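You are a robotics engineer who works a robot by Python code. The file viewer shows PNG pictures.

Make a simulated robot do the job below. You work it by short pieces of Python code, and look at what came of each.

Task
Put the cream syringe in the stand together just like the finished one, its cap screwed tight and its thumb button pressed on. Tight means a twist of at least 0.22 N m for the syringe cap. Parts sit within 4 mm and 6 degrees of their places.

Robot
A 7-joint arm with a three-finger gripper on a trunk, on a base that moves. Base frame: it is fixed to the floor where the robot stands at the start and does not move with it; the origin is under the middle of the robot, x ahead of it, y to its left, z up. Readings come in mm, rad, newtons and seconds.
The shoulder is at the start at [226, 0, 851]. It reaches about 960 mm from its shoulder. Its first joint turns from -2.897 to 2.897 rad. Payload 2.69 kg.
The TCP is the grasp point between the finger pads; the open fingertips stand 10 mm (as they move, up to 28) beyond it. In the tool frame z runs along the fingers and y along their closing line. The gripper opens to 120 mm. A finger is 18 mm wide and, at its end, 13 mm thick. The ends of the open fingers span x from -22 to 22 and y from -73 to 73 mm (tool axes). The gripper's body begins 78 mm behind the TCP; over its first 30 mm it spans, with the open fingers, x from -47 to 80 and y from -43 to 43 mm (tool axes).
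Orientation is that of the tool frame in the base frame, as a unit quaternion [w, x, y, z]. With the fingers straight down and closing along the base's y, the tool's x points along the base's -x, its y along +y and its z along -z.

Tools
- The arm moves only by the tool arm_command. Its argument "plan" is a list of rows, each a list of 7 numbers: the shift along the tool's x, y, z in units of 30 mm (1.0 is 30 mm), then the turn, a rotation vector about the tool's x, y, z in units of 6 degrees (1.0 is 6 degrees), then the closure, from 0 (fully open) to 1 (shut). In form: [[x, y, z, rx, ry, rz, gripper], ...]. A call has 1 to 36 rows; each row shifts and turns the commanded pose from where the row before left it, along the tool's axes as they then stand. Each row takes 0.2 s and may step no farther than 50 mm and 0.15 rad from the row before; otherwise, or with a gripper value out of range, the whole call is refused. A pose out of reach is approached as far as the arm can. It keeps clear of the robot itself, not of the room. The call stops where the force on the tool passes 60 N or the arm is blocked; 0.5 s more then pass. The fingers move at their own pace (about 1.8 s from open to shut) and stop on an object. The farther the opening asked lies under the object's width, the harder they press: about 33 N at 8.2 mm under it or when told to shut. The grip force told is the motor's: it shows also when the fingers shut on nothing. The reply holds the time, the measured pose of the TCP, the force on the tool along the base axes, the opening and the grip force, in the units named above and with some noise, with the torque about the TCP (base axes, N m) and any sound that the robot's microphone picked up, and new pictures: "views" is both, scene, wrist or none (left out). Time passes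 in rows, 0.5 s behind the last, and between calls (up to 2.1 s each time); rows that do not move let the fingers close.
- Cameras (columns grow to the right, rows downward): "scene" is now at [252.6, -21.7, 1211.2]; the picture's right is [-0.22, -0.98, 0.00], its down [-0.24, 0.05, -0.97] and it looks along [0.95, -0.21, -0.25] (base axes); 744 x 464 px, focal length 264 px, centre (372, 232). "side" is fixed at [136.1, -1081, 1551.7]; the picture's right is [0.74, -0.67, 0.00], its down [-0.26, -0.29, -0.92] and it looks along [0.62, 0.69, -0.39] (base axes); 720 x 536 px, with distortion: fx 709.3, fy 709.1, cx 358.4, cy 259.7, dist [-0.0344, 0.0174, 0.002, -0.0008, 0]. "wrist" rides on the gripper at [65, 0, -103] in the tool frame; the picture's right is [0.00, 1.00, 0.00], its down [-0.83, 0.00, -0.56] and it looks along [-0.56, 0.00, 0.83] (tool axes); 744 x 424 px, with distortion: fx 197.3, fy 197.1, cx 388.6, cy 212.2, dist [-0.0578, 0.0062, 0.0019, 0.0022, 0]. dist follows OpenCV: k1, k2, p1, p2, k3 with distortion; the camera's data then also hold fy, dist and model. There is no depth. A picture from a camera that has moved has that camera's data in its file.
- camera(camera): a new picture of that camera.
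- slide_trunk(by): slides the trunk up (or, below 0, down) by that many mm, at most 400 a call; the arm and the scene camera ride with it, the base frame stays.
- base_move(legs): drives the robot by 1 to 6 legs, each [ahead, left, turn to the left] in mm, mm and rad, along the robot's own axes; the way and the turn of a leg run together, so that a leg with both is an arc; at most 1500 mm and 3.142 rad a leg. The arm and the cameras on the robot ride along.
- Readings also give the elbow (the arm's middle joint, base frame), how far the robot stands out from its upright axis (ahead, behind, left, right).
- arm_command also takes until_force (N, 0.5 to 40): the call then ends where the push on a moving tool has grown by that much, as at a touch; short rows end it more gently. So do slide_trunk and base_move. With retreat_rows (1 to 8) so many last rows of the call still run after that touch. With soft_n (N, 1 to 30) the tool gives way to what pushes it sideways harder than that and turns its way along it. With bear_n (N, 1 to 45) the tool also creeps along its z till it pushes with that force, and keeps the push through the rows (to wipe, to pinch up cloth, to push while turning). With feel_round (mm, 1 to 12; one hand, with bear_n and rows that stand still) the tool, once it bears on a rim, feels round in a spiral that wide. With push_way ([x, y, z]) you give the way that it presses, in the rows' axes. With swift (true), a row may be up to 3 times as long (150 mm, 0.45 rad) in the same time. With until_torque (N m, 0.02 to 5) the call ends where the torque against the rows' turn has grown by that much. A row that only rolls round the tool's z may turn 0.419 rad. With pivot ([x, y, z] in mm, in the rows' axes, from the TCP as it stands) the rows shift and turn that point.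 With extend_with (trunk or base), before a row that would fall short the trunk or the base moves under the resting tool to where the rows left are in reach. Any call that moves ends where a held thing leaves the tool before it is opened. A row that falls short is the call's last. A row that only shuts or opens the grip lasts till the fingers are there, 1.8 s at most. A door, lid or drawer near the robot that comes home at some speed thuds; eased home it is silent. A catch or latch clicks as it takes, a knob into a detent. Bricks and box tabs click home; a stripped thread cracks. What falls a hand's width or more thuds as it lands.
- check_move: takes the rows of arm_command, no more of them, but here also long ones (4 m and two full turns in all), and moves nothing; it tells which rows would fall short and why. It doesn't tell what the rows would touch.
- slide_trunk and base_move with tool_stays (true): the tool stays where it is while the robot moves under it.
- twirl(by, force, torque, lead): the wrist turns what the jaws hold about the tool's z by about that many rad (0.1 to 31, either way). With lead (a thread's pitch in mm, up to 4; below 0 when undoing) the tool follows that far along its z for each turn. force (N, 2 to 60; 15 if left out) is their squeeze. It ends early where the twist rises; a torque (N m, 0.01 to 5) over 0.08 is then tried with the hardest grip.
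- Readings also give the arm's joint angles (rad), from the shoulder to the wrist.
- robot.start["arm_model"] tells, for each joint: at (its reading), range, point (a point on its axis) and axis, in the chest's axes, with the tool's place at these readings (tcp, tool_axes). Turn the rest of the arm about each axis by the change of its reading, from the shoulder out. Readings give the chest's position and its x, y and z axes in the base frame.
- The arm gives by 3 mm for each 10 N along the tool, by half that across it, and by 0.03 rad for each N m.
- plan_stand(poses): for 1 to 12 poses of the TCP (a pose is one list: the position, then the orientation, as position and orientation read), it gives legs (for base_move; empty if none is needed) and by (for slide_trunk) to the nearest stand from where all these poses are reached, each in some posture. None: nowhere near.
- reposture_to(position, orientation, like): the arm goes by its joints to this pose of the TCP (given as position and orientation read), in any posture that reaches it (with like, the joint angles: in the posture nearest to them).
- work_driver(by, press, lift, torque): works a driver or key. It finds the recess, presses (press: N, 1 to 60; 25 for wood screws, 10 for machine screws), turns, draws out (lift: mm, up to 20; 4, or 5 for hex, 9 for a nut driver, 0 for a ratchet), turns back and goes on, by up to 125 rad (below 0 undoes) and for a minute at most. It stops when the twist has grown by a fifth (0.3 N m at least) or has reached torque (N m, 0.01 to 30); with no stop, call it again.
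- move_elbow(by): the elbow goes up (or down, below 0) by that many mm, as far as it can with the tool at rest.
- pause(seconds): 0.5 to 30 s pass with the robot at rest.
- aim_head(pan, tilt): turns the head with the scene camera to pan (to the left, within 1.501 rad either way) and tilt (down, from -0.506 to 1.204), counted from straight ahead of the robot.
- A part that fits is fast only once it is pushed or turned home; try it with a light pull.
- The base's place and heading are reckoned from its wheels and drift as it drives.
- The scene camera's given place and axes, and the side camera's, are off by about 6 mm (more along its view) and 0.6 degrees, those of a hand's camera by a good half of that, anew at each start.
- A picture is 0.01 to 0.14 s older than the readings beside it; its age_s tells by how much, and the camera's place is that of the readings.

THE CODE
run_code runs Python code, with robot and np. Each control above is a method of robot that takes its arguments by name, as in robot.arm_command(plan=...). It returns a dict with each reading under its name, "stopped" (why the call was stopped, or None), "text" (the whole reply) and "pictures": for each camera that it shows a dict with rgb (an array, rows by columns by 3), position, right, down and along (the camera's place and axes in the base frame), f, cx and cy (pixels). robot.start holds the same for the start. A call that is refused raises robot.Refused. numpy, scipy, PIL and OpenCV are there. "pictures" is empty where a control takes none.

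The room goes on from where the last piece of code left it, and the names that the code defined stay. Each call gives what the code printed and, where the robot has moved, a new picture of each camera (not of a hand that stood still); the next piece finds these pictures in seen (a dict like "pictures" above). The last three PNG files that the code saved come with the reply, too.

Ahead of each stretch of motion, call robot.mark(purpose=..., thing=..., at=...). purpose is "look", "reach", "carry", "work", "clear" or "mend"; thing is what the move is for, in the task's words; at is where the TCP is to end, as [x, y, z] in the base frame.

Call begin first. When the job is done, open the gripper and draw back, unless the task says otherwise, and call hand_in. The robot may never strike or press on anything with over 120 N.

Request:
begin()

```text
The code runs in /workdir/runs/start0.
time_s: 0.0
position: [557.0, -71.0, 1000.1]
orientation: [0.001, 0.0, 1.0, 0.0]
wrist_force: [-0.2, 0.3, 0.4]
torque: [0.02, -0.04, -0.03]
finger_gap: 119.8
finger_force: 0.1
joint angles: [-0.918, 2.129, 0.887, 1.761, 0.813, 2.011, 1.918]
elbow: [426.8, 217.0, 1060.0]
trunk travel left (down, up): [-428.0, 185.0]
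robot x, y, heading: [-2.5, -1.8, -0.002]
stands out: [604.0, 306.0, 306.0, 306.0]
chest position: [126.7, -0.5, 852.0]
chest axes: [[1.0, 0.0, 0.0], [0.0, 1.0, 0.0], [0.0, 0.0, 1.0]]
head pan, tilt: [-0.222, 0.25]
at 0 s; pictures: scene, wrist, side
```

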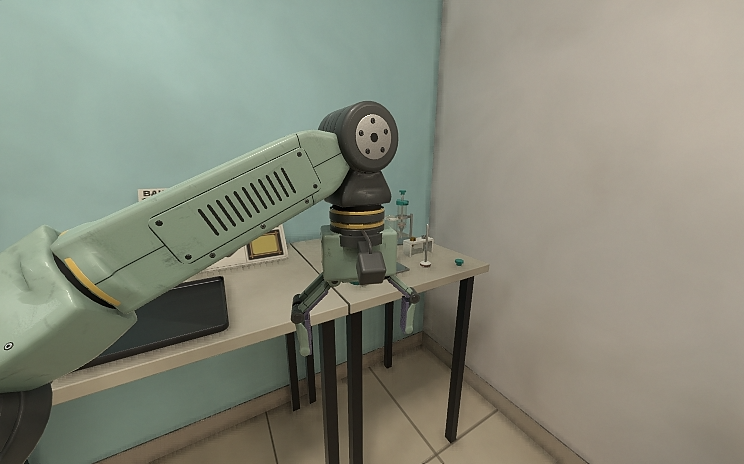

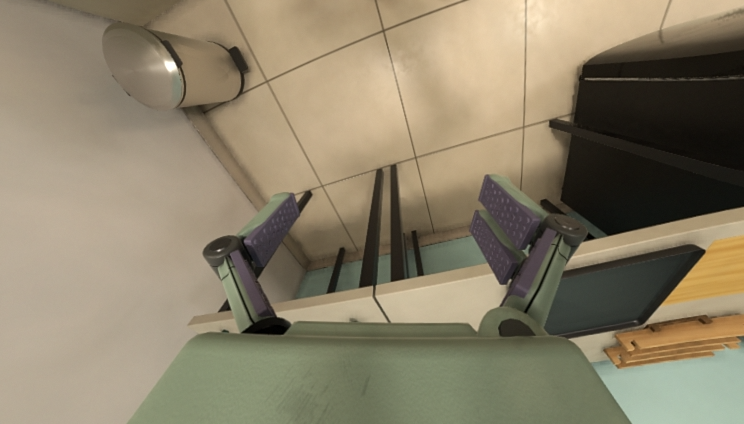

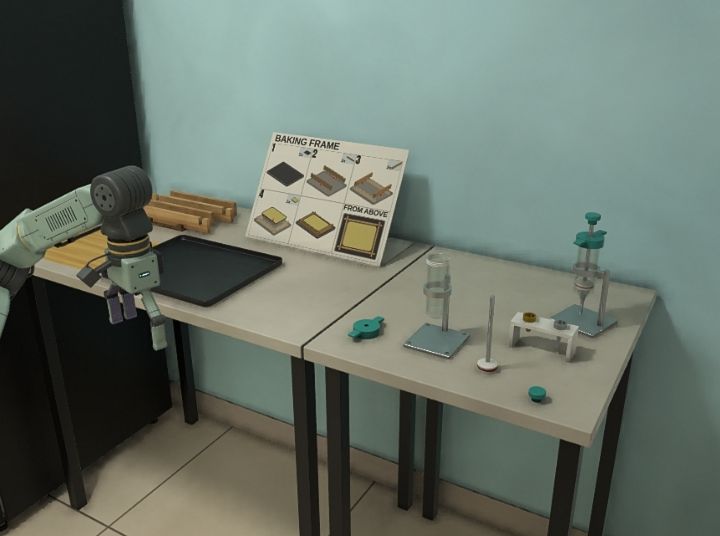

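```python
from PIL import Image
import cv2
print(robot.start.keys())
for k,v in robot.start.items():
    if k not in('pictures','text'): print(k,v)
P=robot.start['pictures']
for k in P: print(k,{a:b for a,b in P[k].items() if a!='rgb'})
def crop(p,box,s,name):
    im=Image.fromarray(np.asarray(p['rgb']).astype(np.uint8)).crop(box)
    im=im.resize((im.width*s,im.height*s),Image.BICUBIC); im.save(name)
crop(P['side'],(330,190,670,420),4,'a.png')
crop(P['scene'],(340,170,500,300),7,'b.png')
```

```text
dict_keys(['stopped', 'text', 'time_s', 'position', 'orientation', 'wrist_force', 'torque', 'finger_gap', 'finger_force', 'joint angles', 'elbow', 'trunk travel left (down, up)', 'robot x, y, heading', 'stands out', 'chest position', 'chest axes', 'head pan, tilt', 'pictures', 'arm_model'])
stopped None
time_s 0.0
position [557.0, -71.0, 1000.1]
orientation [0.001, 0.0, 1.0, 0.0]
wrist_force [-0.2, 0.3, 0.4]
torque [0.02, -0.04, -0.03]
finger_gap 119.8
finger_force 0.1
joint angles [-0.918, 2.129, 0.887, 1.761, 0.813, 2.011, 1.918]
elbow [426.8, 217.0, 1060.0]
trunk travel left (down, up) [-428.0, 185.0]
robot x, y, heading [-2.5, -1.8, -0.002]
stands out [604.0, 306.0, 306.0, 306.0]
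chest position [126.7, -0.5, 852.0]
chest axes [[1.0, 0.0, 0.0], [0.0, 1.0, 0.0], [0.0, 0.0, 1.0]]
head pan, tilt [-0.222, 0.25]
arm_model {'at': [-0.91892, 2.12895, 0.8868, 1.76191, 0.81332, 2.00992, 1.91829], 'range': [[-2.86234, 2.86234], [-1.15192, 2.16421], [-2.56563, 2.56563], [0.03491, 2.56563], [-2.86234, 2.86234], [-2.00713, 2.00713], [-3.00197, 3.00197]], 'point': [[100.0, 0.0, 100.0], [100.0, 0.0, 0.0], [155.6, 72.8, 57.2], [299.8, 216.8, 209.6], [355.9, 137.2, 280.6], [431.2, -71.1, 384.8], [431.3, -71.2, 314.8]], 'axis': [[0.0, 0.0, -1.0], [0.7949, -0.6067, 0.0], [0.5146, 0.6743, 0.5297], [0.7514, -0.057, -0.6574], [0.3078, -0.8509, 0.4257], [0.9403, 0.3402, 0.0001], [0.0003, -0.0005, -1.0]], 'slides': [False, False, False, False, False, False, False], 'tcp': [431.3, -71.2, 149.4], 'tool_axes': [[-1.0, 0.0003, -0.0003], [0.0003, 1.0, -0.0005], [0.0003, -0.0005, -1.0]]}
scene {'position': array([ 252.6,  -21.7, 1211.2]), 'right': array([-0.2191, -0.9757,  0.    ]), 'down': array([-0.2413,  0.0542, -0.9689]), 'along': array([ 0.9454, -0.2123, -0.2474]), 'f': 264.0, 'cx': 372.0, 'cy': 232.0, 'age_s': 0.051}
wrist {'position': array([ 490.2,  -71.5, 1103.3]), 'right': array([-0.0044,  1.    , -0.001 ]), 'down': array([0.831 , 0.0042, 0.5562]), 'along': array([ 0.5562,  0.0016, -0.831 ]), 'f': 197.3, 'cx': 388.6, 'cy': 212.2, 'fy': 197.1, 'dist': array([-0.0578,  0.0062,  0.0019,  0.0022,  0.    ]), 'model': 'radial', 'age_s': 0.029}
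side {'position': array([  136.1, -1081. ,  1551.7]), 'right': array([ 0.7432, -0.6691,  0.    ]), 'down': array([-0.2583, -0.287 , -0.9225]), 'along': array([ 0.6172,  0.6856, -0.3861]), 'f': 709.3, 'cx': 358.4, 'cy': 259.7, 'fy': 709.1, 'dist': array([-0.0344,  0.0174,  0.002 , -0.0008,  0.    ]), 'model': 'radial', 'age_s': 0.087}
at 0 s; pictures: a.png, b.png
```

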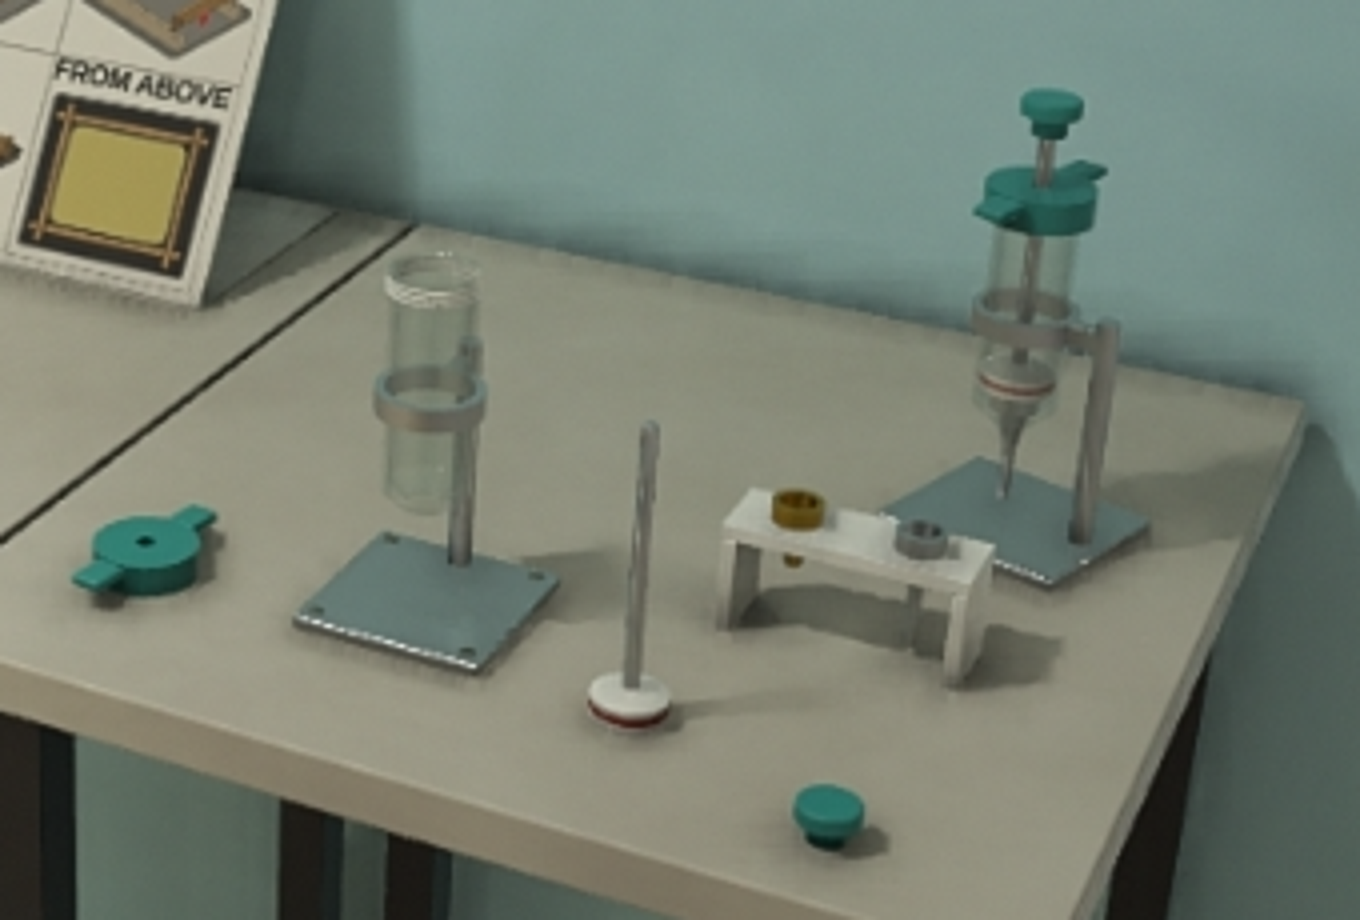

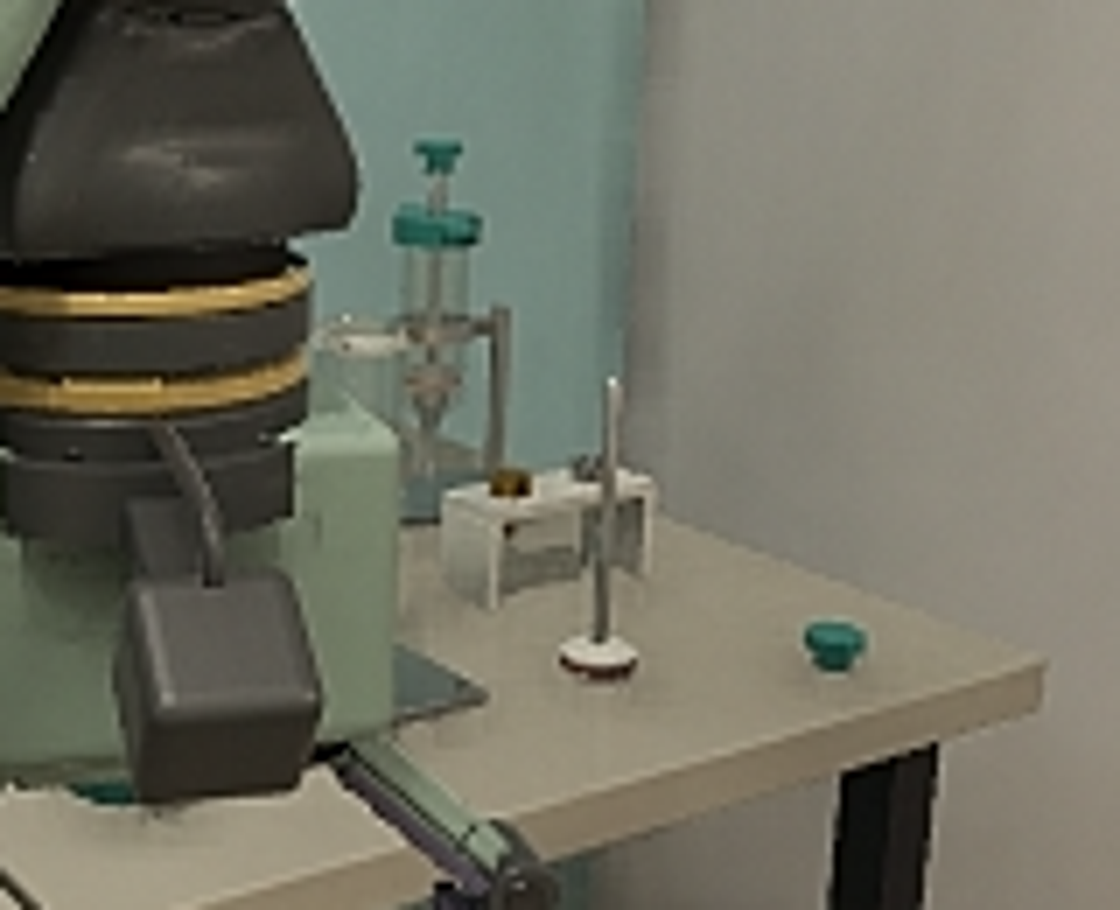

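```python
def avg(cam,n=8):
    acc=None
    for i in range(n):
        p=robot.camera(camera=cam)['pictures'][cam]
        a=np.asarray(p['rgb']).astype(float)
        acc=a if acc is None else acc+a
    p=dict(p); p['rgb']=acc/n
    return p
def ray(p,u,v):
    K=np.array([[p['f'],0,p['cx']],[0,p.get('fy',p['f']),p['cy']],[0,0,1.]])
    d=np.array(p.get('dist',np.zeros(5)),float)
    xy=cv2.undistortPointsIter(np.array([[[u,v]]],float),K,d,None,None,(3,100,1e-9))[0,0]
    r=xy[0]*np.array(p['right'])+xy[1]*np.array(p['down'])+np.array(p['along'])
    return np.array(p['position'],float),r/np.linalg.norm(r)
def proj(p,X):
    X=np.atleast_2d(np.array(X,float))-np.array(p['position'])
    c=np.stack([X@np.array(p['right']),X@np.array(p['down']),X@np.array(p['along'])],1)
    K=np.array([[p['f'],0,p['cx']],[0,p.get('fy',p['f']),p['cy']],[0,0,1.]])
    d=np.array(p.get('dist',np.zeros(5)),float)
    return cv2.projectPoints(c,np.zeros(3),np.zeros(3),K,d)[0][:,0]
def tri(*obs):
    A=np.zeros((3,3));b=np.zeros(3);rs=[]
    for p,u,v in obs:
        o,r=ray(p,u,v);M=np.eye(3)-np.outer(r,r);A+=M;b+=M@o;rs.append((o,M))
    X=np.linalg.solve(A,b)
    return X.round(1),[round(float(np.linalg.norm(M@(X-o))),1) for o,M in rs]
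def onz(p,u,v,z):
    o,r=ray(p,u,v);return (o+r*(z-o[2])/r[2]).round(1)
def crop(p,box,s,name,gain=1.0):
    im=Image.fromarray(np.clip(np.asarray(p['rgb'])*gain,0,255).astype(np.uint8)).crop(box)
    im=im.resize((im.width*s,im.height*s),Image.LANCZOS); im.save(name)
side0=avg('side',10); scene0=avg('scene',6)
crop(side0,(500,200,630,380),7,'a.png',1.4)
crop(side0,(390,240,510,385),8,'b.png',1.4)
S=lambda x,y:(side0,330+x/4-.5,190+y/4-.5)
C=lambda x,y:(scene0,340+x/7-.5,170+y/7-.5)
print('button',tri(S(829,803),C(835,630)))
print('rod top',tri(S(650,423),C(612,378)))
print('piston',tri(S(631,692),C(599,648)))
print('gold',tri(S(798,499),C(511,474)))
print('silver',tri(S(922,530),C(590,458)))
print('fin button',tri(S(1052,98),C(438,145)))
print('table corner',tri((side0,591,434),C(1043,661)))
print('barrel top',tri(S(433,268),C(360,325)))
```

```text
button (array([1052.1, -519.8,  880.9]), [1.9, 1.9])
rod top (array([1068.8, -398.1, 1013.6]), [3.2, 3.2])
piston (array([1070.3, -398.9,  874.5]), [1.8, 1.8])
gold (array([1193.5, -397.1,  932.1]), [2.6, 2.6])
silver (array([1213.2, -453.7,  931.8]), [3.8, 3.8])
fin button (array([1364.2, -407.7, 1099.5]), [2.8, 2.8])
table corner (array([1040.5, -634.6,  858.8]), [1.8, 1.8])
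barrel top (array([1067.2, -268.7, 1046.8]), [1.9, 1.9])
at 0 s; pictures: a.png, b.png
```

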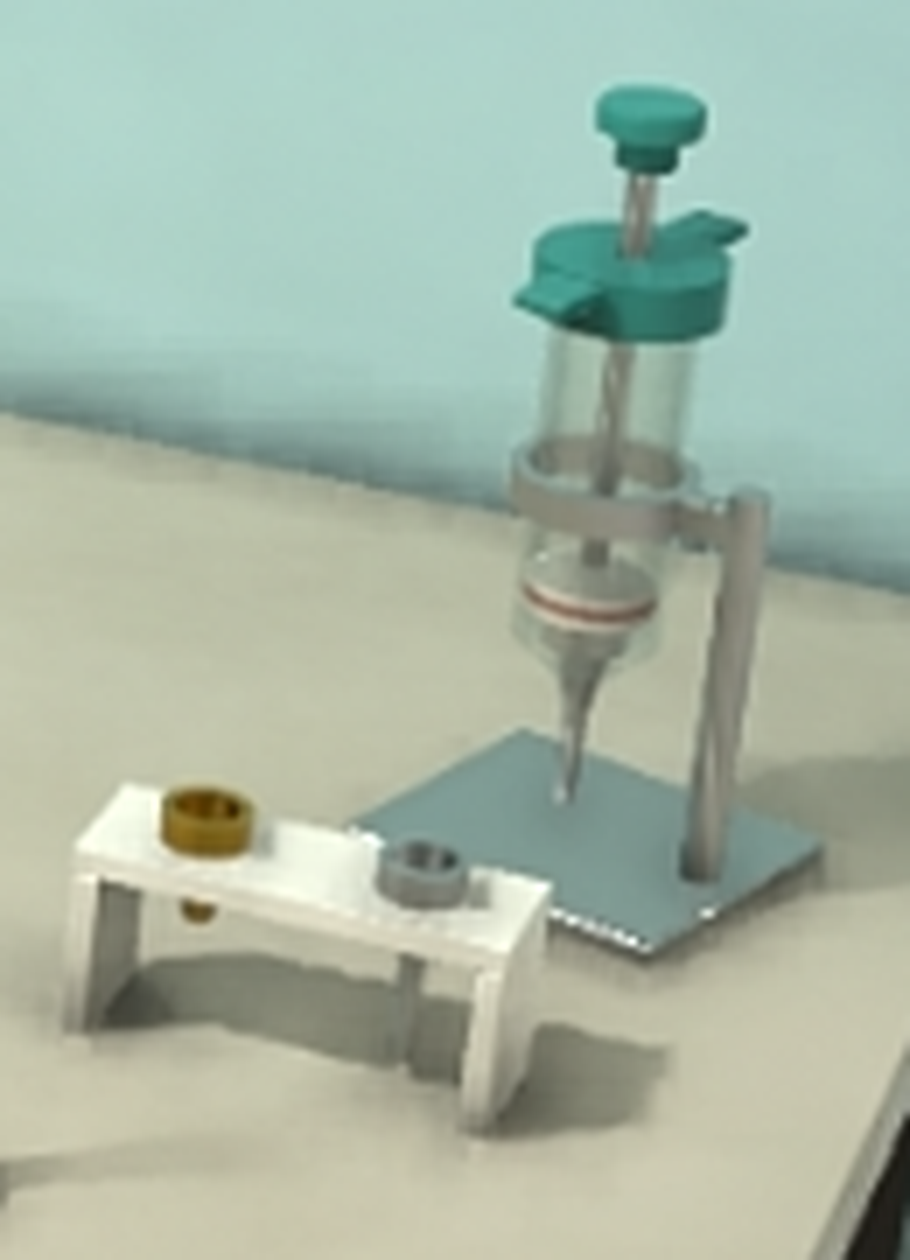

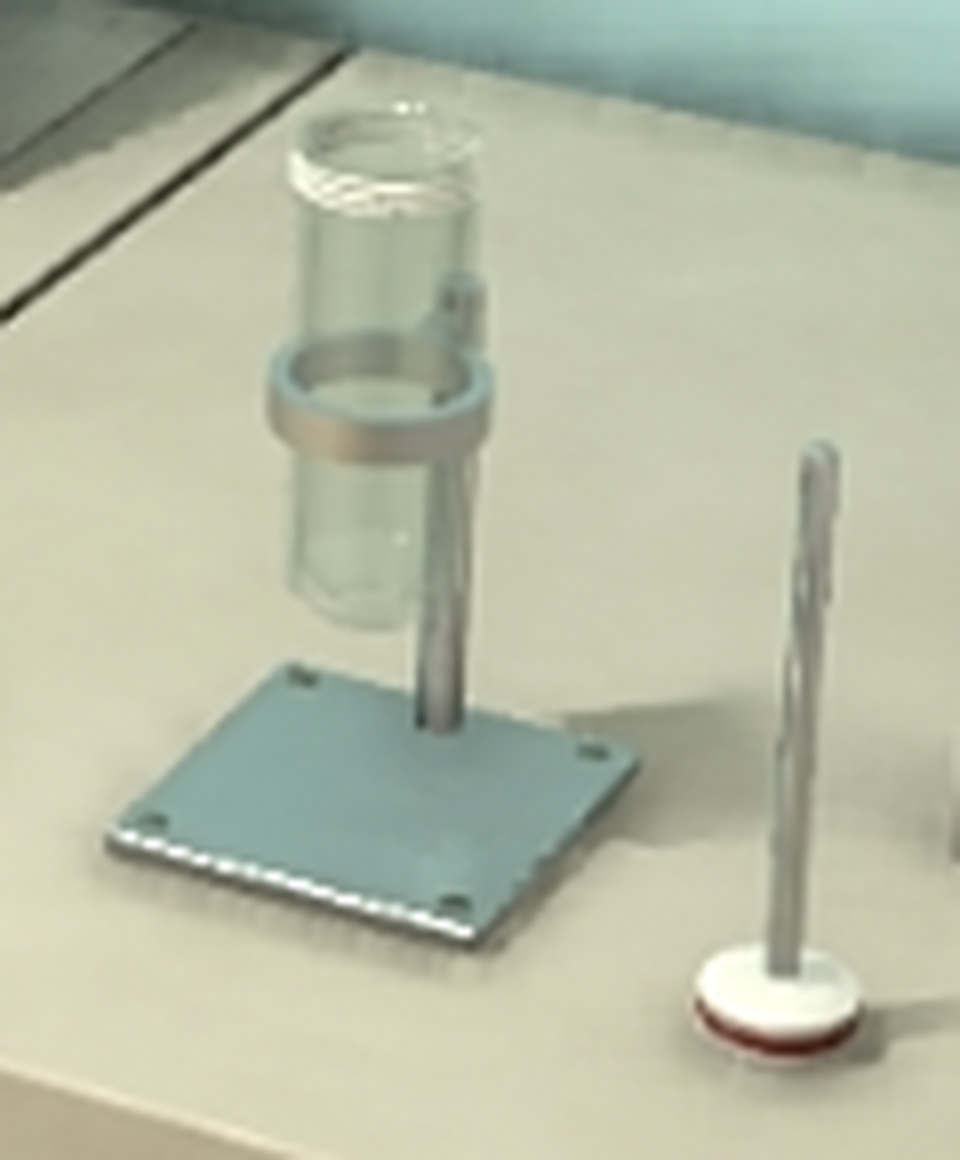

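```python
for n,(u,v) in dict(fl=(303,347),fr=(591,434),br=(656,290),bl=(434,246)).items(): print(n,onz(side0,u,v,860))
print('cap',onz(*S(147,541),878), 'wings',onz(*S(82,582),878),onz(*S(208,511),878))
for n,(u,v) in dict(a=(292,618),b=(476,666),c=(561,577),d=(384,531),post=(459,562)).items(): print(n,onz(*S(u,v),866))
w0=avg('wrist',4)
crop(w0,(180,150,620,360),3,'a.png',1.3)
crop(side0,(70,230,190,360),7,'b.png',1.5)
crop(scene0,(270,220,440,370),6,'c.png',1.4)
```

```text
fl [ 866.2 -108.4  860. ]
fr [1036.2 -636.6  860. ]
br [1632.  -445.6  860. ]
bl [1453.7   83.2  860. ]
cap [ 997.3 -148.   878. ] wings [ 944.7 -158.1  878. ] [1042.9 -144.9  878. ]
a [1011.2 -237.5  866. ]
b [1043.3 -328.1  866. ]
c [1141.  -298.7  866. ]
d [1111.2 -205.4  866. ]
post [1114.8 -253.8  866. ]
at 0 s; pictures: a.png, b.png, c.png
```

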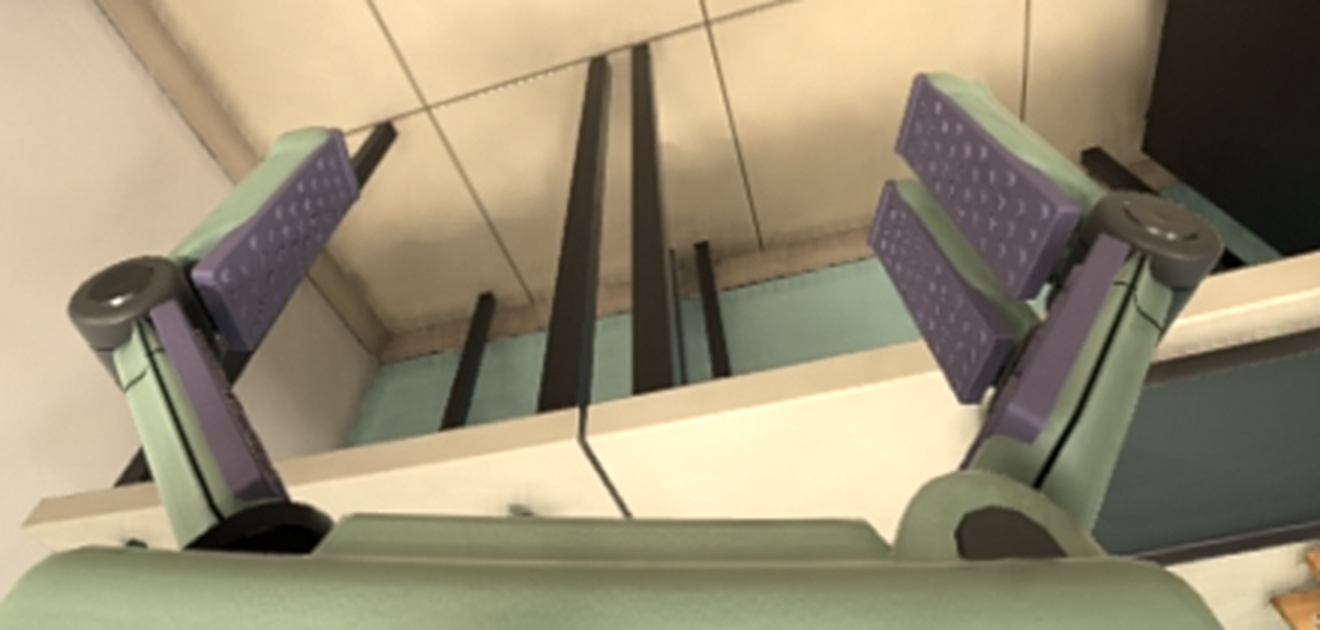

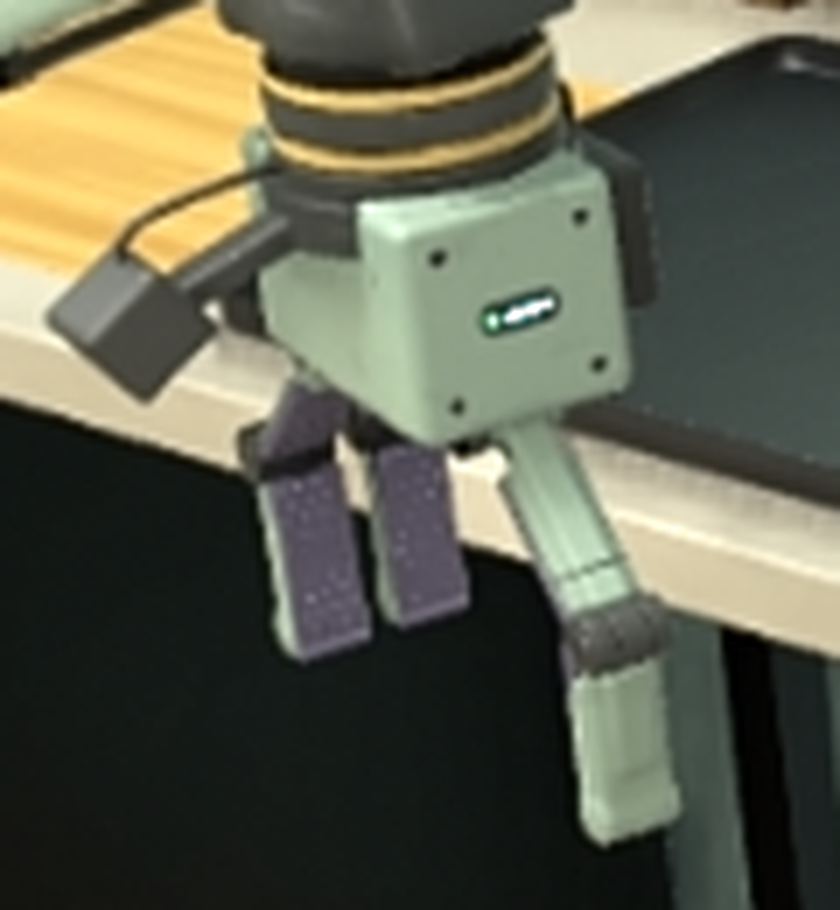

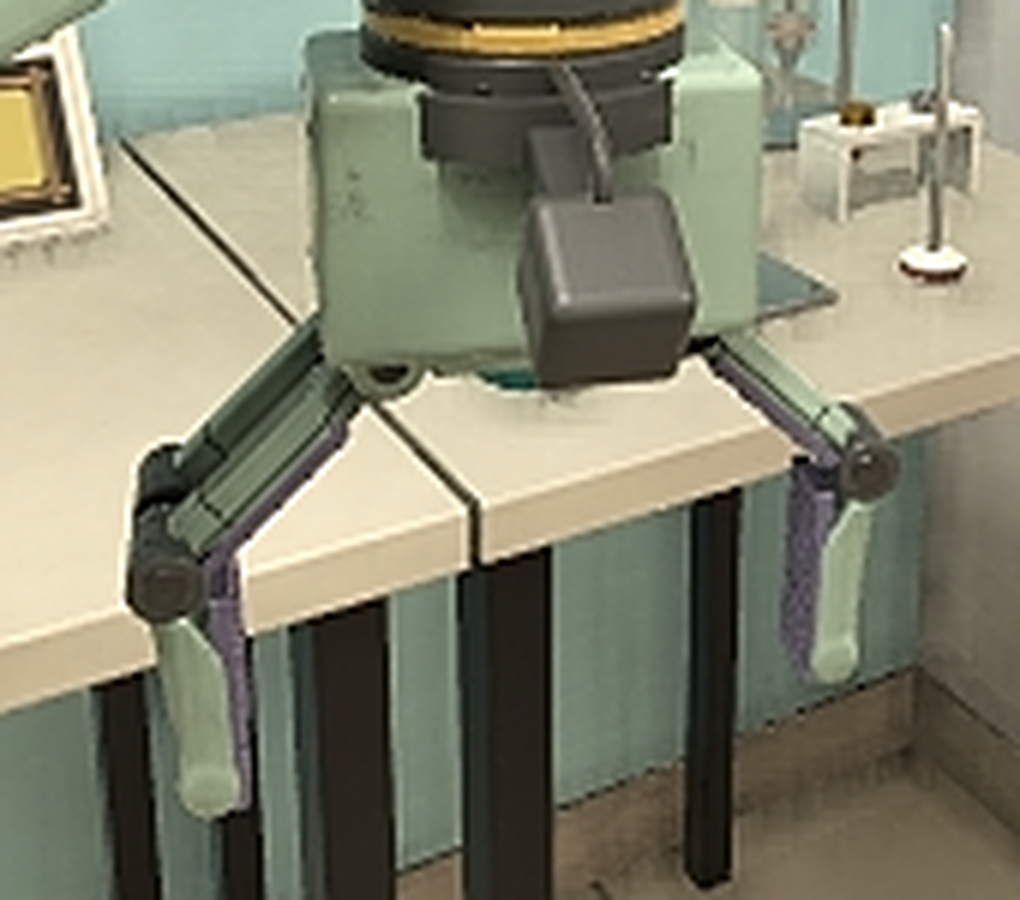

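```python
from scipy.spatial.transform import Rotation as Ro, Slerp
from scipy.optimize import least_squares
AM=robot.start['arm_model']; q0=np.array(AM['at']); RG=np.array(AM['range'])
PT=np.array(AM['point']);AX=np.array(AM['axis']);AX/=np.linalg.norm(AX,axis=1)[:,None]
def fk(q):
    R=np.eye(3);t=np.zeros(3);pts=[]
    for i in range(7):
        pts.append(R@PT[i]+t)
        Ri=Ro.from_rotvec(AX[i]*(q[i]-q0[i])).as_matrix()
        t=t+R@(PT[i]-Ri@PT[i]);R=R@Ri
    return R@np.array(AM['tcp'])+t,R@np.array(AM['tool_axes']).T,np.array(pts)
def Rtool(head,tilt=0):
    # tool x (camera side) toward heading 'head' (deg); fingers tilt from straight down toward that heading
    h=np.radians(head);a=np.radians(tilt)
    f=np.array([np.cos(h),np.sin(h),0]);up=np.array([0,0,1.])
    z=f*np.sin(a)-up*np.cos(a);x=f*np.cos(a)+up*np.sin(a)
    return np.stack([x,np.cross(z,x),z],1)
def ik(p,R,base,hd,cz,qi):
    Rb=Ro.from_euler('z',hd).as_matrix();c=np.array([*base,cz])+Rb@[128,0,0]
    pl=Rb.T@(np.array(p)-c);Rl=Rb.T@R
    def f(q):
        a,b,_=fk(q);m=np.minimum(q-RG[:,0],RG[:,1]-q)
        return np.r_[a-pl,300*Ro.from_matrix(b.T@Rl).as_rotvec(),0.3*(q-qi)[:6],3*np.maximum(0,0.35-m)[:6]]
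    s=least_squares(f,np.clip(qi,RG[:,0]+1e-3,RG[:,1]-1e-3),bounds=(RG[:,0],RG[:,1]))
    return s.x,np.linalg.norm(s.fun[:6]),Rb@fk(s.x)[2][3]+c
n=np.array([.9516,.3074,0]);t=np.array([-.3074,.9516,0])
for nm,X in dict(corner=onz(scene0,421,345,0),wall=onz(scene0,560,455,0),bin=onz(w0,243,75,0),wall2=onz(w0,250,190,0)).items(): print(nm,X,X@n,X@t)
poses=[('noz',[1213,-454,950],Rtool(18)),('nozb',[1067,-269,1140],Rtool(18)),('pl',[1070,-399,1005],Rtool(18,45)),('plb',[1067,-269,1215],Rtool(18,45)),('cap',[997,-148,885],Rtool(8)),('capb',[1067,-269,1130],Rtool(90)),('capd',[1067,-269,1060],Rtool(90)),('but',[1052,-520,890],Rtool(18))]
for base,hd,cz in [((400,-400),0.0,1000),((400,-400),0.0,1030),((380,-430),0.1,1030),((450,-400),0.0,1030)]:
    print(base,hd,cz)
    qi=q0.copy();qi[6]=-1.3
    for nm,p,R in poses:
        qi,e,el=ik(p,R,base,hd,cz,qi);print(' ',nm,qi.round(2),round(e,1),el.round())
```

```text
corner [1718.7 -698.9    0. ] 1420.67306 -1193.40162
wall [  918.  -1000.5     0. ] 566.0151 -1234.269
bin [ 435.5 -775.1    0. ] 176.15606 -871.45786
wall2 [1058.9 -966.7    0. ] 710.48566 -1245.41758
(400, -400) 0.0 1000
  noz [-0.59  1.89  1.48  1.3   1.28  1.74 -1.06] 0.0 [ 930. -239. 1116.]
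  nozb [-1.17  2.14  1.15  1.42  1.01  2.01 -0.82] 0.0 [ 774. -141. 1206.]
  pl [-1.12  1.87  1.1   2.37  1.82  1.7  -1.57] 0.0 [ 805. -108. 1121.]
  plb [-1.35  1.99  0.72  1.89  1.55  1.77 -0.98] 0.0 [ 721.  -94. 1170.]
  cap [-1.6   1.77  1.39  1.95  1.31  1.66 -0.52] 0.0 [ 652.  -48. 1079.]
  capb [-1.18  2.13  1.15  1.45  1.02  1.99 -2.09] 0.0 [ 772. -137. 1202.]
  capd [-1.23  2.02  1.19  1.63  1.07  1.88 -2.14] 0.0 [ 766. -112. 1170.]
  but [-0.74  1.81  1.4   1.97  1.28  1.63 -1.57] 0.0 [ 907. -190. 1093.]
(400, -400) 0.0 1030
  noz [-0.61  1.85  1.5   1.34  1.31  1.7  -1.08] 0.0 [ 932. -232. 1132.]
  nozb [-1.19  2.09  1.16  1.51  1.03  1.96 -0.85] 0.0 [ 771. -129. 1222.]
  pl [-1.12  1.84  1.18  2.42  1.88  1.68 -1.62] 0.0 [ 807. -105. 1139.]
  plb [-1.37  1.94  0.75  1.97  1.57  1.75 -1.02] 0.0 [ 717.  -85. 1184.]
  cap [-1.6   1.7   1.42  1.97  1.39  1.66 -0.53] 0.0 [ 653.  -43. 1082.]
  capb [-1.2   2.08  1.16  1.53  1.04  1.94 -2.11] 0.0 [ 769. -125. 1218.]
  capd [-1.24  1.98  1.22  1.7   1.1   1.84 -2.16] 0.0 [ 765. -103. 1186.]
  but [-0.75  1.79  1.46  1.99  1.32  1.58 -1.57] 0.0 [ 909. -188. 1113.]
(380, -430) 0.1 1030
  noz [-0.46  1.85  1.53  1.24  1.32  1.7  -1.01] 0.0 [ 918. -252. 1131.]
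  nozb [-1.04  2.1   1.2   1.42  1.06  1.96 -0.8 ] 0.0 [ 764. -144. 1222.]
  pl [-1.01  1.82  1.2   2.36  1.92  1.66 -1.56] 0.0 [ 790. -112. 1132.]
  plb [-1.23  1.93  0.78  1.92  1.62  1.74 -0.98] 0.0 [ 711.  -95. 1180.]
  cap [-1.45  1.7   1.43  1.9   1.4   1.66 -0.51] 0.0 [ 650.  -52. 1082.]
  capb [-1.05  2.08  1.21  1.45  1.07  1.95 -2.07] 0.0 [ 763. -140. 1218.]
  capd [-1.09  1.99  1.26  1.62  1.12  1.84 -2.12] 0.0 [ 757. -117. 1185.]
  but [-0.64  1.79  1.47  1.93  1.33  1.59 -1.51] 0.0 [ 890. -197. 1111.]
(450, -400) 0.0 1030
  noz [-0.72  1.85  1.45  1.57  1.29  1.69 -1.2 ] 0.0 [ 961. -200. 1132.]
  nozb [-1.33  2.09  1.06  1.67  0.96  1.95 -0.9 ] 0.0 [ 779. -111. 1223.]
  pl [-1.18  1.87  1.09  2.55  1.79  1.7  -1.7 ] 0.0 [ 835.  -97. 1151.]
  plb [-1.5   1.95  0.66  2.07  1.46  1.74 -1.04] 0.0 [ 723.  -78. 1188.]
  cap [-1.74  1.7   1.39  2.11  1.37  1.66 -0.53] 0.0 [ 653.  -43. 1081.]
  capb [-1.34  2.07  1.07  1.69  0.97  1.93 -2.17] 0.0 [ 778. -108. 1219.]
  capd [-1.37  1.98  1.14  1.85  1.04  1.83 -2.21] 0.0 [ 773.  -88. 1186.]
  but [-0.8   1.8   1.42  2.15  1.3   1.56 -1.68] 0.0 [ 946. -174. 1118.]
at 0 s; pictures: none, as the robot has not moved
```

```python
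def show(r):
    print({k:r[k] for k in ('stopped','time_s','position','orientation','wrist_force','torque','finger_gap','finger_force','joint angles') if k in r})
robot.mark(purpose='reach',thing='silver nozzle',at=[957,-401,1170])
r=robot.slide_trunk(by=170);show(r)
r=robot.base_move(legs=[[400,-330,0]]);print(r['text'])
r=robot.aim_head(pan=-0.03,tilt=0.7);show(r)
```

```text
{'stopped': None, 'time_s': 2.7, 'position': [557.7, -71.0, 1169.8], 'orientation': [0.001, 0.0, 1.0, -0.001], 'wrist_force': [0.6, -0.7, 0.2], 'torque': [-0.01, 0.0, 0.02], 'finger_gap': 119.8, 'finger_force': 0.2, 'joint angles': [-0.922, 2.129, 0.887, 1.763, 0.812, 2.007, 1.918]}
time_s: 6.0
position: [952.0, -392.0, 1170.0]
orientation: [0.001, 0.0, 1.0, 0.0]
wrist_force: [-0.3, -0.1, 0.1]
torque: [0.03, 0.03, -0.04]
finger_gap: 119.8
finger_force: 0.1
joint angles: [-0.92, 2.131, 0.887, 1.761, 0.812, 2.009, 1.92]
elbow: [820.5, -101.3, 1230.6]
trunk travel left (down, up): [-597.0, 16.0]
robot x, y, heading: [394.1, -320.5, 0.001]
stands out: [604.0, 306.0, 306.0, 306.0]
chest position: [521.0, -320.2, 1020.7]
chest axes: [[1.0, 0.001, -0.0002], [-0.001, 1.0, 0.0002], [0.0002, -0.0002, 1.0]]
head pan, tilt: [-0.222, 0.25]
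{'stopped': None, 'time_s': 7.3, 'position': [952.1, -392.0, 1170.2], 'orientation': [0.001, 0.0, 1.0, 0.0], 'wrist_force': [-0.5, 0.2, -0.6], 'torque': [-0.02, -0.01, 0.0], 'finger_gap': 119.8, 'finger_force': 0.1, 'joint angles': [-0.92, 2.131, 0.887, 1.761, 0.812, 2.009, 1.92]}
at 7 s; pictures: scene, wrist, side
```

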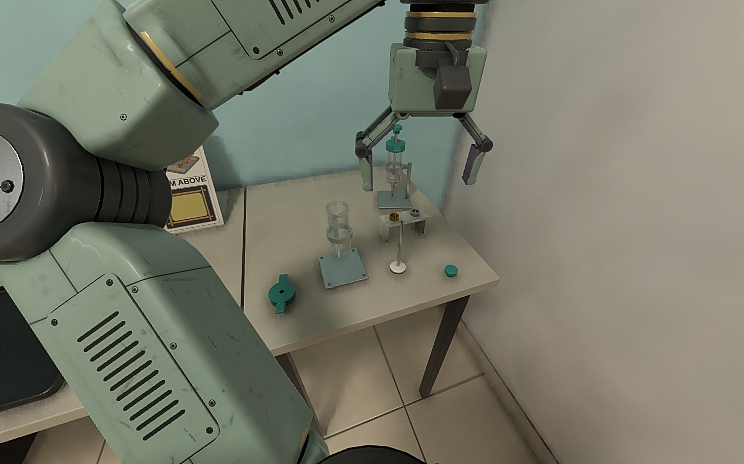

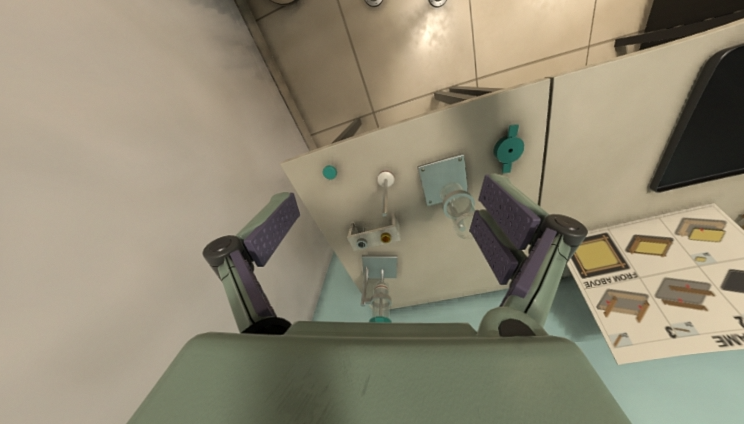

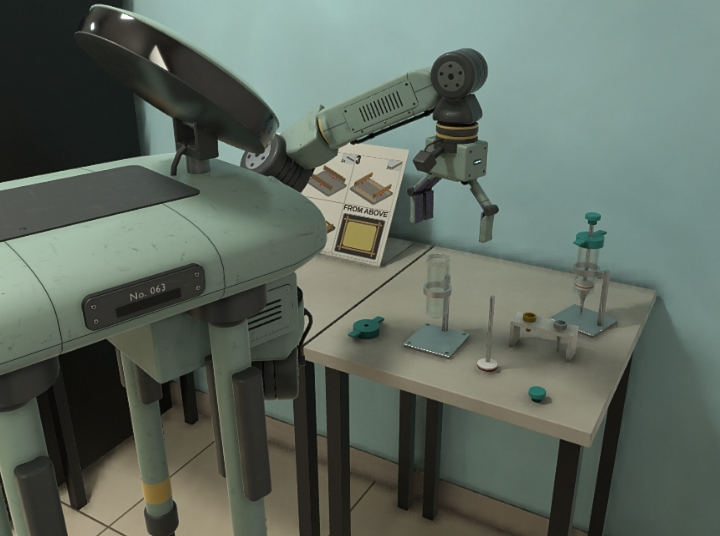

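```python
w1=avg('wrist',6);sc1=avg('scene',6);sd1=avg('side',6)
crop(w1,(310,110,540,260),6,'a.png',1.2)
crop(sc1,(255,180,475,320),6,'b.png',1.4)
for p in (w1,sc1,sd1): print({a:b for a,b in p.items() if a!='rgb'})
print(robot.camera(camera='wrist')['text'])
```

```text
{'position': array([ 887.1, -392.4, 1273.2]), 'right': array([-0.0051,  1.    , -0.0015]), 'down': array([0.8308, 0.0051, 0.5567]), 'along': array([ 0.5566,  0.0016, -0.8308]), 'f': 197.3, 'cx': 388.6, 'cy': 212.2, 'fy': 197.1, 'dist': array([-0.0578,  0.0062,  0.0019,  0.0022,  0.    ]), 'model': 'radial', 'age_s': 0.048}
{'position': array([ 640.4, -323.4, 1337.7]), 'right': array([-0.0284, -0.9996,  0.    ]), 'down': array([-0.6434,  0.0183, -0.7653]), 'along': array([ 0.765 , -0.0217, -0.6436]), 'f': 264.0, 'cx': 372.0, 'cy': 232.0, 'age_s': 0.037}
{'position': array([  136.1, -1081. ,  1551.7]), 'right': array([ 0.7432, -0.6691,  0.    ]), 'down': array([-0.2583, -0.287 , -0.9225]), 'along': array([ 0.6172,  0.6856, -0.3861]), 'f': 709.3, 'cx': 358.4, 'cy': 259.7, 'fy': 709.1, 'dist': array([-0.0344,  0.0174,  0.002 , -0.0008,  0.    ]), 'model': 'radial', 'age_s': 0.107}
taken
at 7 s; pictures: a.png, b.png
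```

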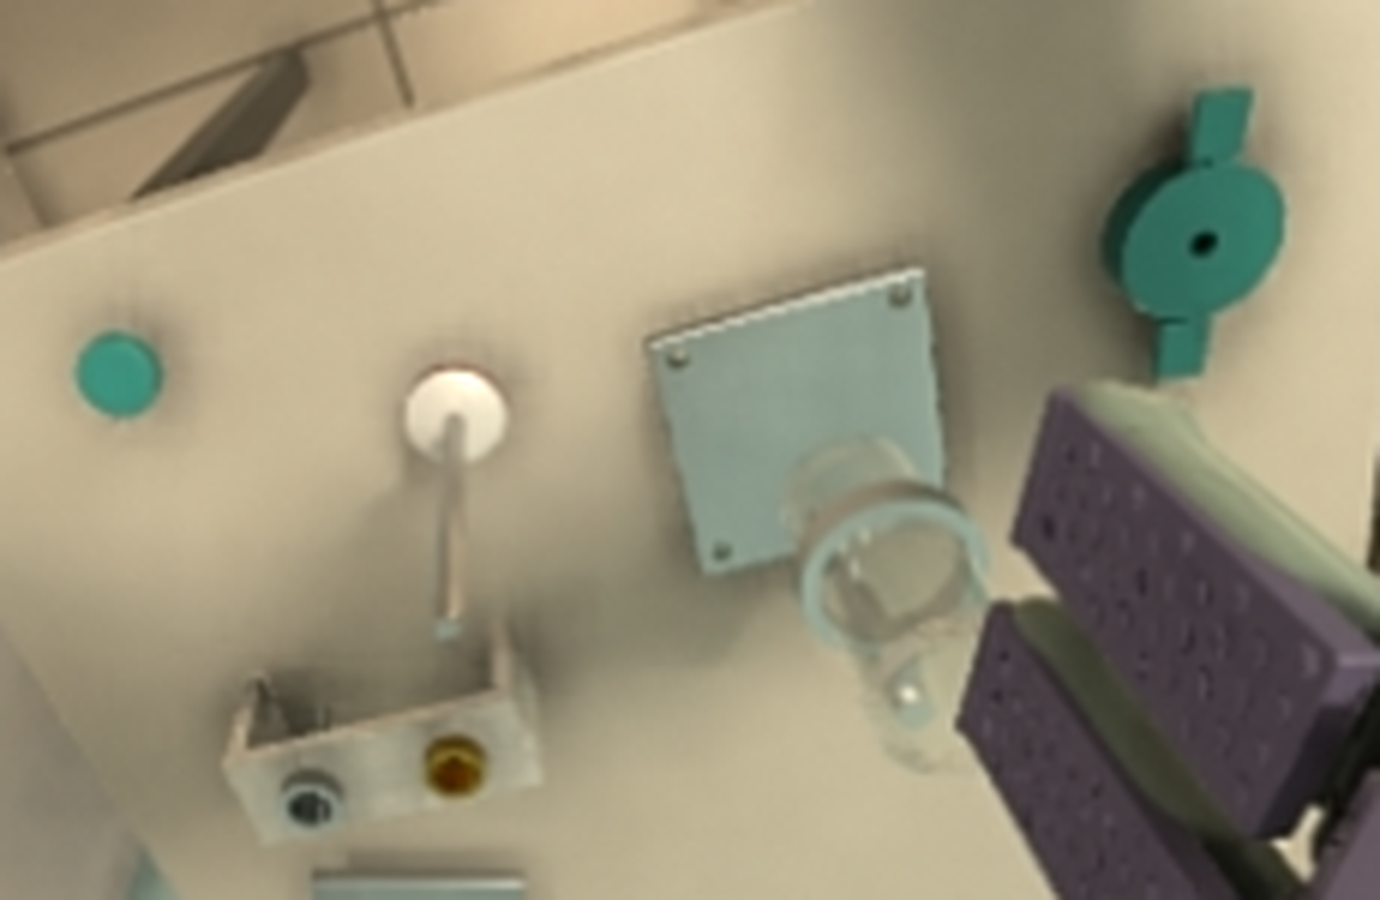

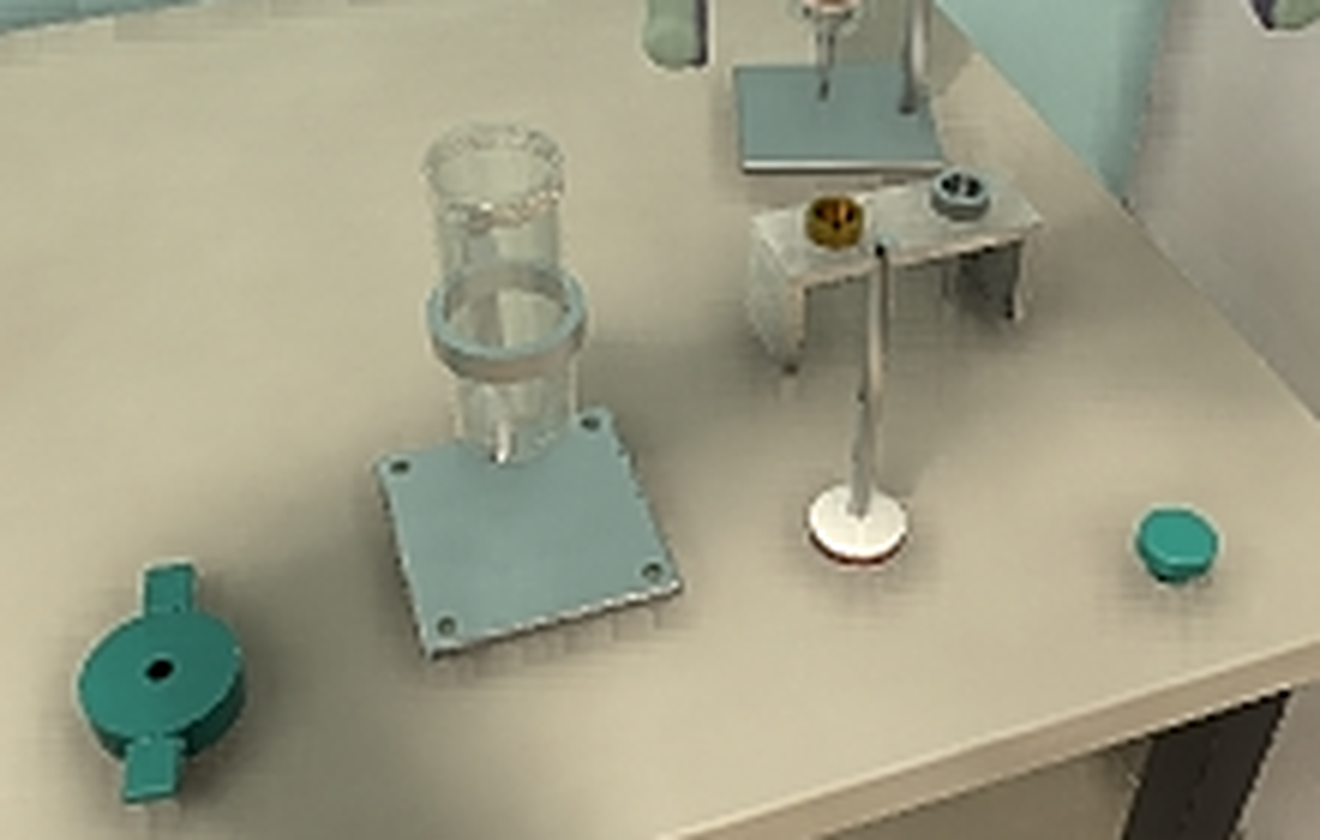

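```python
def mk(p,x0,y0,s): return lambda x,y:(p,x0+x/s-.5,y0+y/s-.5)
W1=mk(w1,310,110,6);C1=mk(sc1,255,180,6);S=mk(side0,330,190,4);Sa=mk(side0,500,200,7);Sb=mk(side0,390,240,8)
OB=dict(button=[W1(120,375),C1(1177,538),S(829,803)],
 rodtop=[W1(448,630),C1(881,243),Sb(821,446)],
 piston=[W1(456,417),C1(859,516),Sb(781,980)],
 gold=[W1(455,770),C1(835,213),Sa(208,806)],
 silver=[W1(310,805),C1(961,186),Sa(425,858)],
 cap=[W1(1204,243),C1(160,670),S(146,541)],
 s1=[W1(900,294),C1(447,626),Sb(152,822)],
 s2=[W1(678,357),C1(653,572),Sb(456,902)],
 s3=[W1(721,551),C1(590,423),Sb(593,750)],
 ring=[W1(895,580),C1(507,312),Sb(381,380)])
for k,v in OB.items(): print(k,tri(*v),tri(*v[:2]),tri(v[0],v[2]))
print('barrel top',tri(C1(494,166),Sb(385,140)))
def quat2R(q): return Ro.from_quat([q[1],q[2],q[3],q[0]]).as_matrix()
class St: pass
st=St(); st.p=np.array(r['position']);st.R=quat2R(r['orientation']);st.g=0.
def rows_from(poses,p=None,R=None):
    p=st.p if p is None else p;R=st.R if R is None else R
    rows=[]
    for pp,RR,g in poses:
        rows.append([*(R.T@(pp-p)/30),*(Ro.from_matrix(R.T@RR).as_rotvec()/np.radians(6)),float(g)]);p,R=pp,RR
    return [[float(x) for x in row] for row in rows]
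def ease(N):
    s=np.arange(1,N+1)-.5;v=np.minimum(1,np.minimum(s,N-s)/max(1,min(3,N/3)));return np.cumsum(v)/v.sum()
def bez(P,s):
    P=[np.array(x,float) for x in P]
    while len(P)>1: P=[a*(1-s)+b*s for a,b in zip(P[:-1],P[1:])]
    return P[0]
```

```text
button (array([1050. , -519. ,  877.5]), [0.9, 1.7, 2.4]) (array([1049.8, -518.9,  875.8]), [0.6, 0.6]) (array([1049.8, -519.6,  878.9]), [1.5, 1.5])
rodtop (array([1069.4, -397.5, 1008.5]), [1.6, 1.9, 1.1]) (array([1072.1, -397.8, 1004.8]), [1.5, 1.5]) (array([1067.7, -399.1, 1010.6]), [0.2, 0.2])
piston (array([1068.4, -398.1,  872.9]), [1.2, 1.6, 1.7]) (array([1068.4, -397.9,  871.4]), [1.2, 1.2]) (array([1067.3, -399.5,  874.7]), [0.9, 0.9])
gold (array([1192.1, -397.5,  928.5]), [2.5, 2.4, 1.1]) (array([1186.4, -396.8,  933.1]), [2.2, 2.2]) (array([1189.2, -399.4,  930. ]), [1.1, 1.1])
silver (array([1210.5, -455. ,  928.5]), [2.3, 2.2, 0.8]) (array([1202.1, -453. ,  935.5]), [1.9, 1.9]) (array([1208.2, -456.5,  929.6]), [1.0, 1.0])
cap (array([1000.7, -140.2,  872.7]), [2.4, 3.0, 2.5]) (array([1001.3, -137.9,  868.9]), [2.2, 2.2]) (array([ 998.2, -145.8,  877. ]), [0.4, 0.4])
s1 (array([1023.3, -239.9,  865.4]), [2.3, 2.6, 1.8]) (array([1023.8, -238.9,  862.8]), [2.2, 2.2]) (array([1021. , -243.6,  868.8]), [0.4, 0.4])
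s2 (array([1047.3, -317.1,  866.5]), [1.9, 2.5, 2.1]) (array([1048. , -316.4,  863.5]), [1.8, 1.8]) (array([1045.4, -319.8,  869.6]), [0.9, 0.9])
s3 (array([1129.1, -291. ,  867.2]), [2.9, 2.9, 1.6]) (array([1130.2, -290.4,  864.5]), [2.7, 2.7]) (array([1125.2, -294.9,  871.2]), [0.6, 0.6])
ring (array([1071. , -266.9,  979.1]), [1.2, 1.2, 1.0]) (array([1072.9, -266.1,  976.2]), [0.9, 0.9]) (array([1068.9, -269.2,  981.5]), [0.0, 0.0])
barrel top (array([1069.1, -266.7, 1042.5]), [0.2, 0.2])
at 7 s; pictures: none, as the robot has not moved
```

```python
st.h=180.;st.t=0.;st.R=Rtool(180)
def path(ctrl,h=None,tl=None,g=None,N=None,rs=(0,1),gs=(0,1),vmax=35,wmax=0.14):
    h=st.h if h is None else h;tl=st.t if tl is None else tl;g=st.g if g is None else g
    P=[st.p]+[np.array(c,float) for c in ctrl]
    ss=np.linspace(0,1,200);B=np.array([bez(P,s) for s in ss]);L=np.r_[0,np.cumsum(np.linalg.norm(np.diff(B,axis=0),axis=1)+1e-9)]
    cl=lambda s,ab:float(np.clip((s-ab[0])/(ab[1]-ab[0]),0,1))
    for n_ in ([N] if N else range(1,37)):
        out=[(bez(P,np.interp(s*L[-1],L,ss)),Rtool(st.h+(h-st.h)*cl(s,rs),st.t+(tl-st.t)*cl(s,rs)),st.g+(g-st.g)*cl(s,gs)) for s in ease(n_)]
        a=np.array(rows_from(out))
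        if np.linalg.norm(a[:,:3],axis=1).max()*30<=vmax and np.linalg.norm(a[:,3:6],axis=1).max()*np.radians(6)<=wmax: break
    return out,(h,tl,g)
def go(ctrl,check=False,kw={},**a):
    out,(h,tl,g)=path(ctrl,**a);rows=rows_from(out)
    if check: print(len(rows),robot.check_move(plan=rows)['text']);return
    r=robot.arm_command(plan=rows,**kw);show(r)
    st.h,st.t,st.g=h,tl,g;st.last=r
    if r['stopped'] is None: st.p,st.R=out[-1][0],out[-1][1]
    else: st.p=np.array(r['position']);st.R=quat2R(r['orientation']);print(r['text'])
    print('rows',len(rows),'err',(np.array(r['position'])-out[-1][0]).round(1),np.degrees(Ro.from_matrix(quat2R(r['orientation'])@out[-1][1].T).as_rotvec()).round(2))
    return r
gap=lambda w:1-w/120
go([[1209,-455,1170],[1209,-455,990]],h=198,g=gap(48),check=True)
robot.mark(purpose='reach',thing='silver nozzle',at=[1209,-455,948])
r=go([[1209,-455,1170],[1209,-455,990]],h=198,g=gap(48));print(r['text'])
V={}
def snap(name,n=4):
    V[name]=dict(w=avg('wrist',n),c=avg('scene',n),s=avg('side',n),r=st.last);return V[name]
v=snap('noz0')
crop(v['w'],(290,110,490,260),6,'a.png',1.2)
crop(v['s'],(500,240,630,380),7,'b.png',1.4)
```

```text
14 every row is in reach
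{'stopped': None, 'time_s': 10.6, 'position': [1209.1, -453.4, 989.9], 'orientation': [0.0, -0.158, 0.987, 0.002], 'wrist_force': [-0.8, -0.1, 0.5], 'torque': [0.05, -0.01, 0.0], 'finger_gap': 49.1, 'finger_force': 0.0, 'joint angles': [-0.405, 1.915, 1.491, 1.185, 1.278, 1.773, 2.0]}
rows 14 err [ 0.1  1.6 -0.1] [0.23 0.04 0.19]
time_s: 10.6
position: [1209.1, -453.4, 989.9]
orientation: [0.0, -0.158, 0.987, 0.002]
wrist_force: [-0.8, -0.1, 0.5]
torque: [0.05, -0.01, 0.0]
finger_gap: 49.1
finger_force: 0.0
joint angles: [-0.405, 1.915, 1.491, 1.185, 1.278, 1.773, 2.0]
elbow: [946.4, -218.1, 1141.5]
joints allow a turn about the tool's z of: [0.873, -5.061]
trunk travel left (down, up): [-597.0, 16.0]
robot x, y, heading: [394.4, -320.7, 0.001]
stands out: [865.0, 306.0, 306.0, 306.0]
chest position: [522.5, -321.5, 1019.0]
chest axes: [[1.0, 0.001, 0.0], [-0.001, 1.0, -0.0001], [0.0, 0.0001, 1.0]]
head pan, tilt: [-0.03, 0.7]
at 11 s; pictures: scene, wrist, side, a.png, b.png
```

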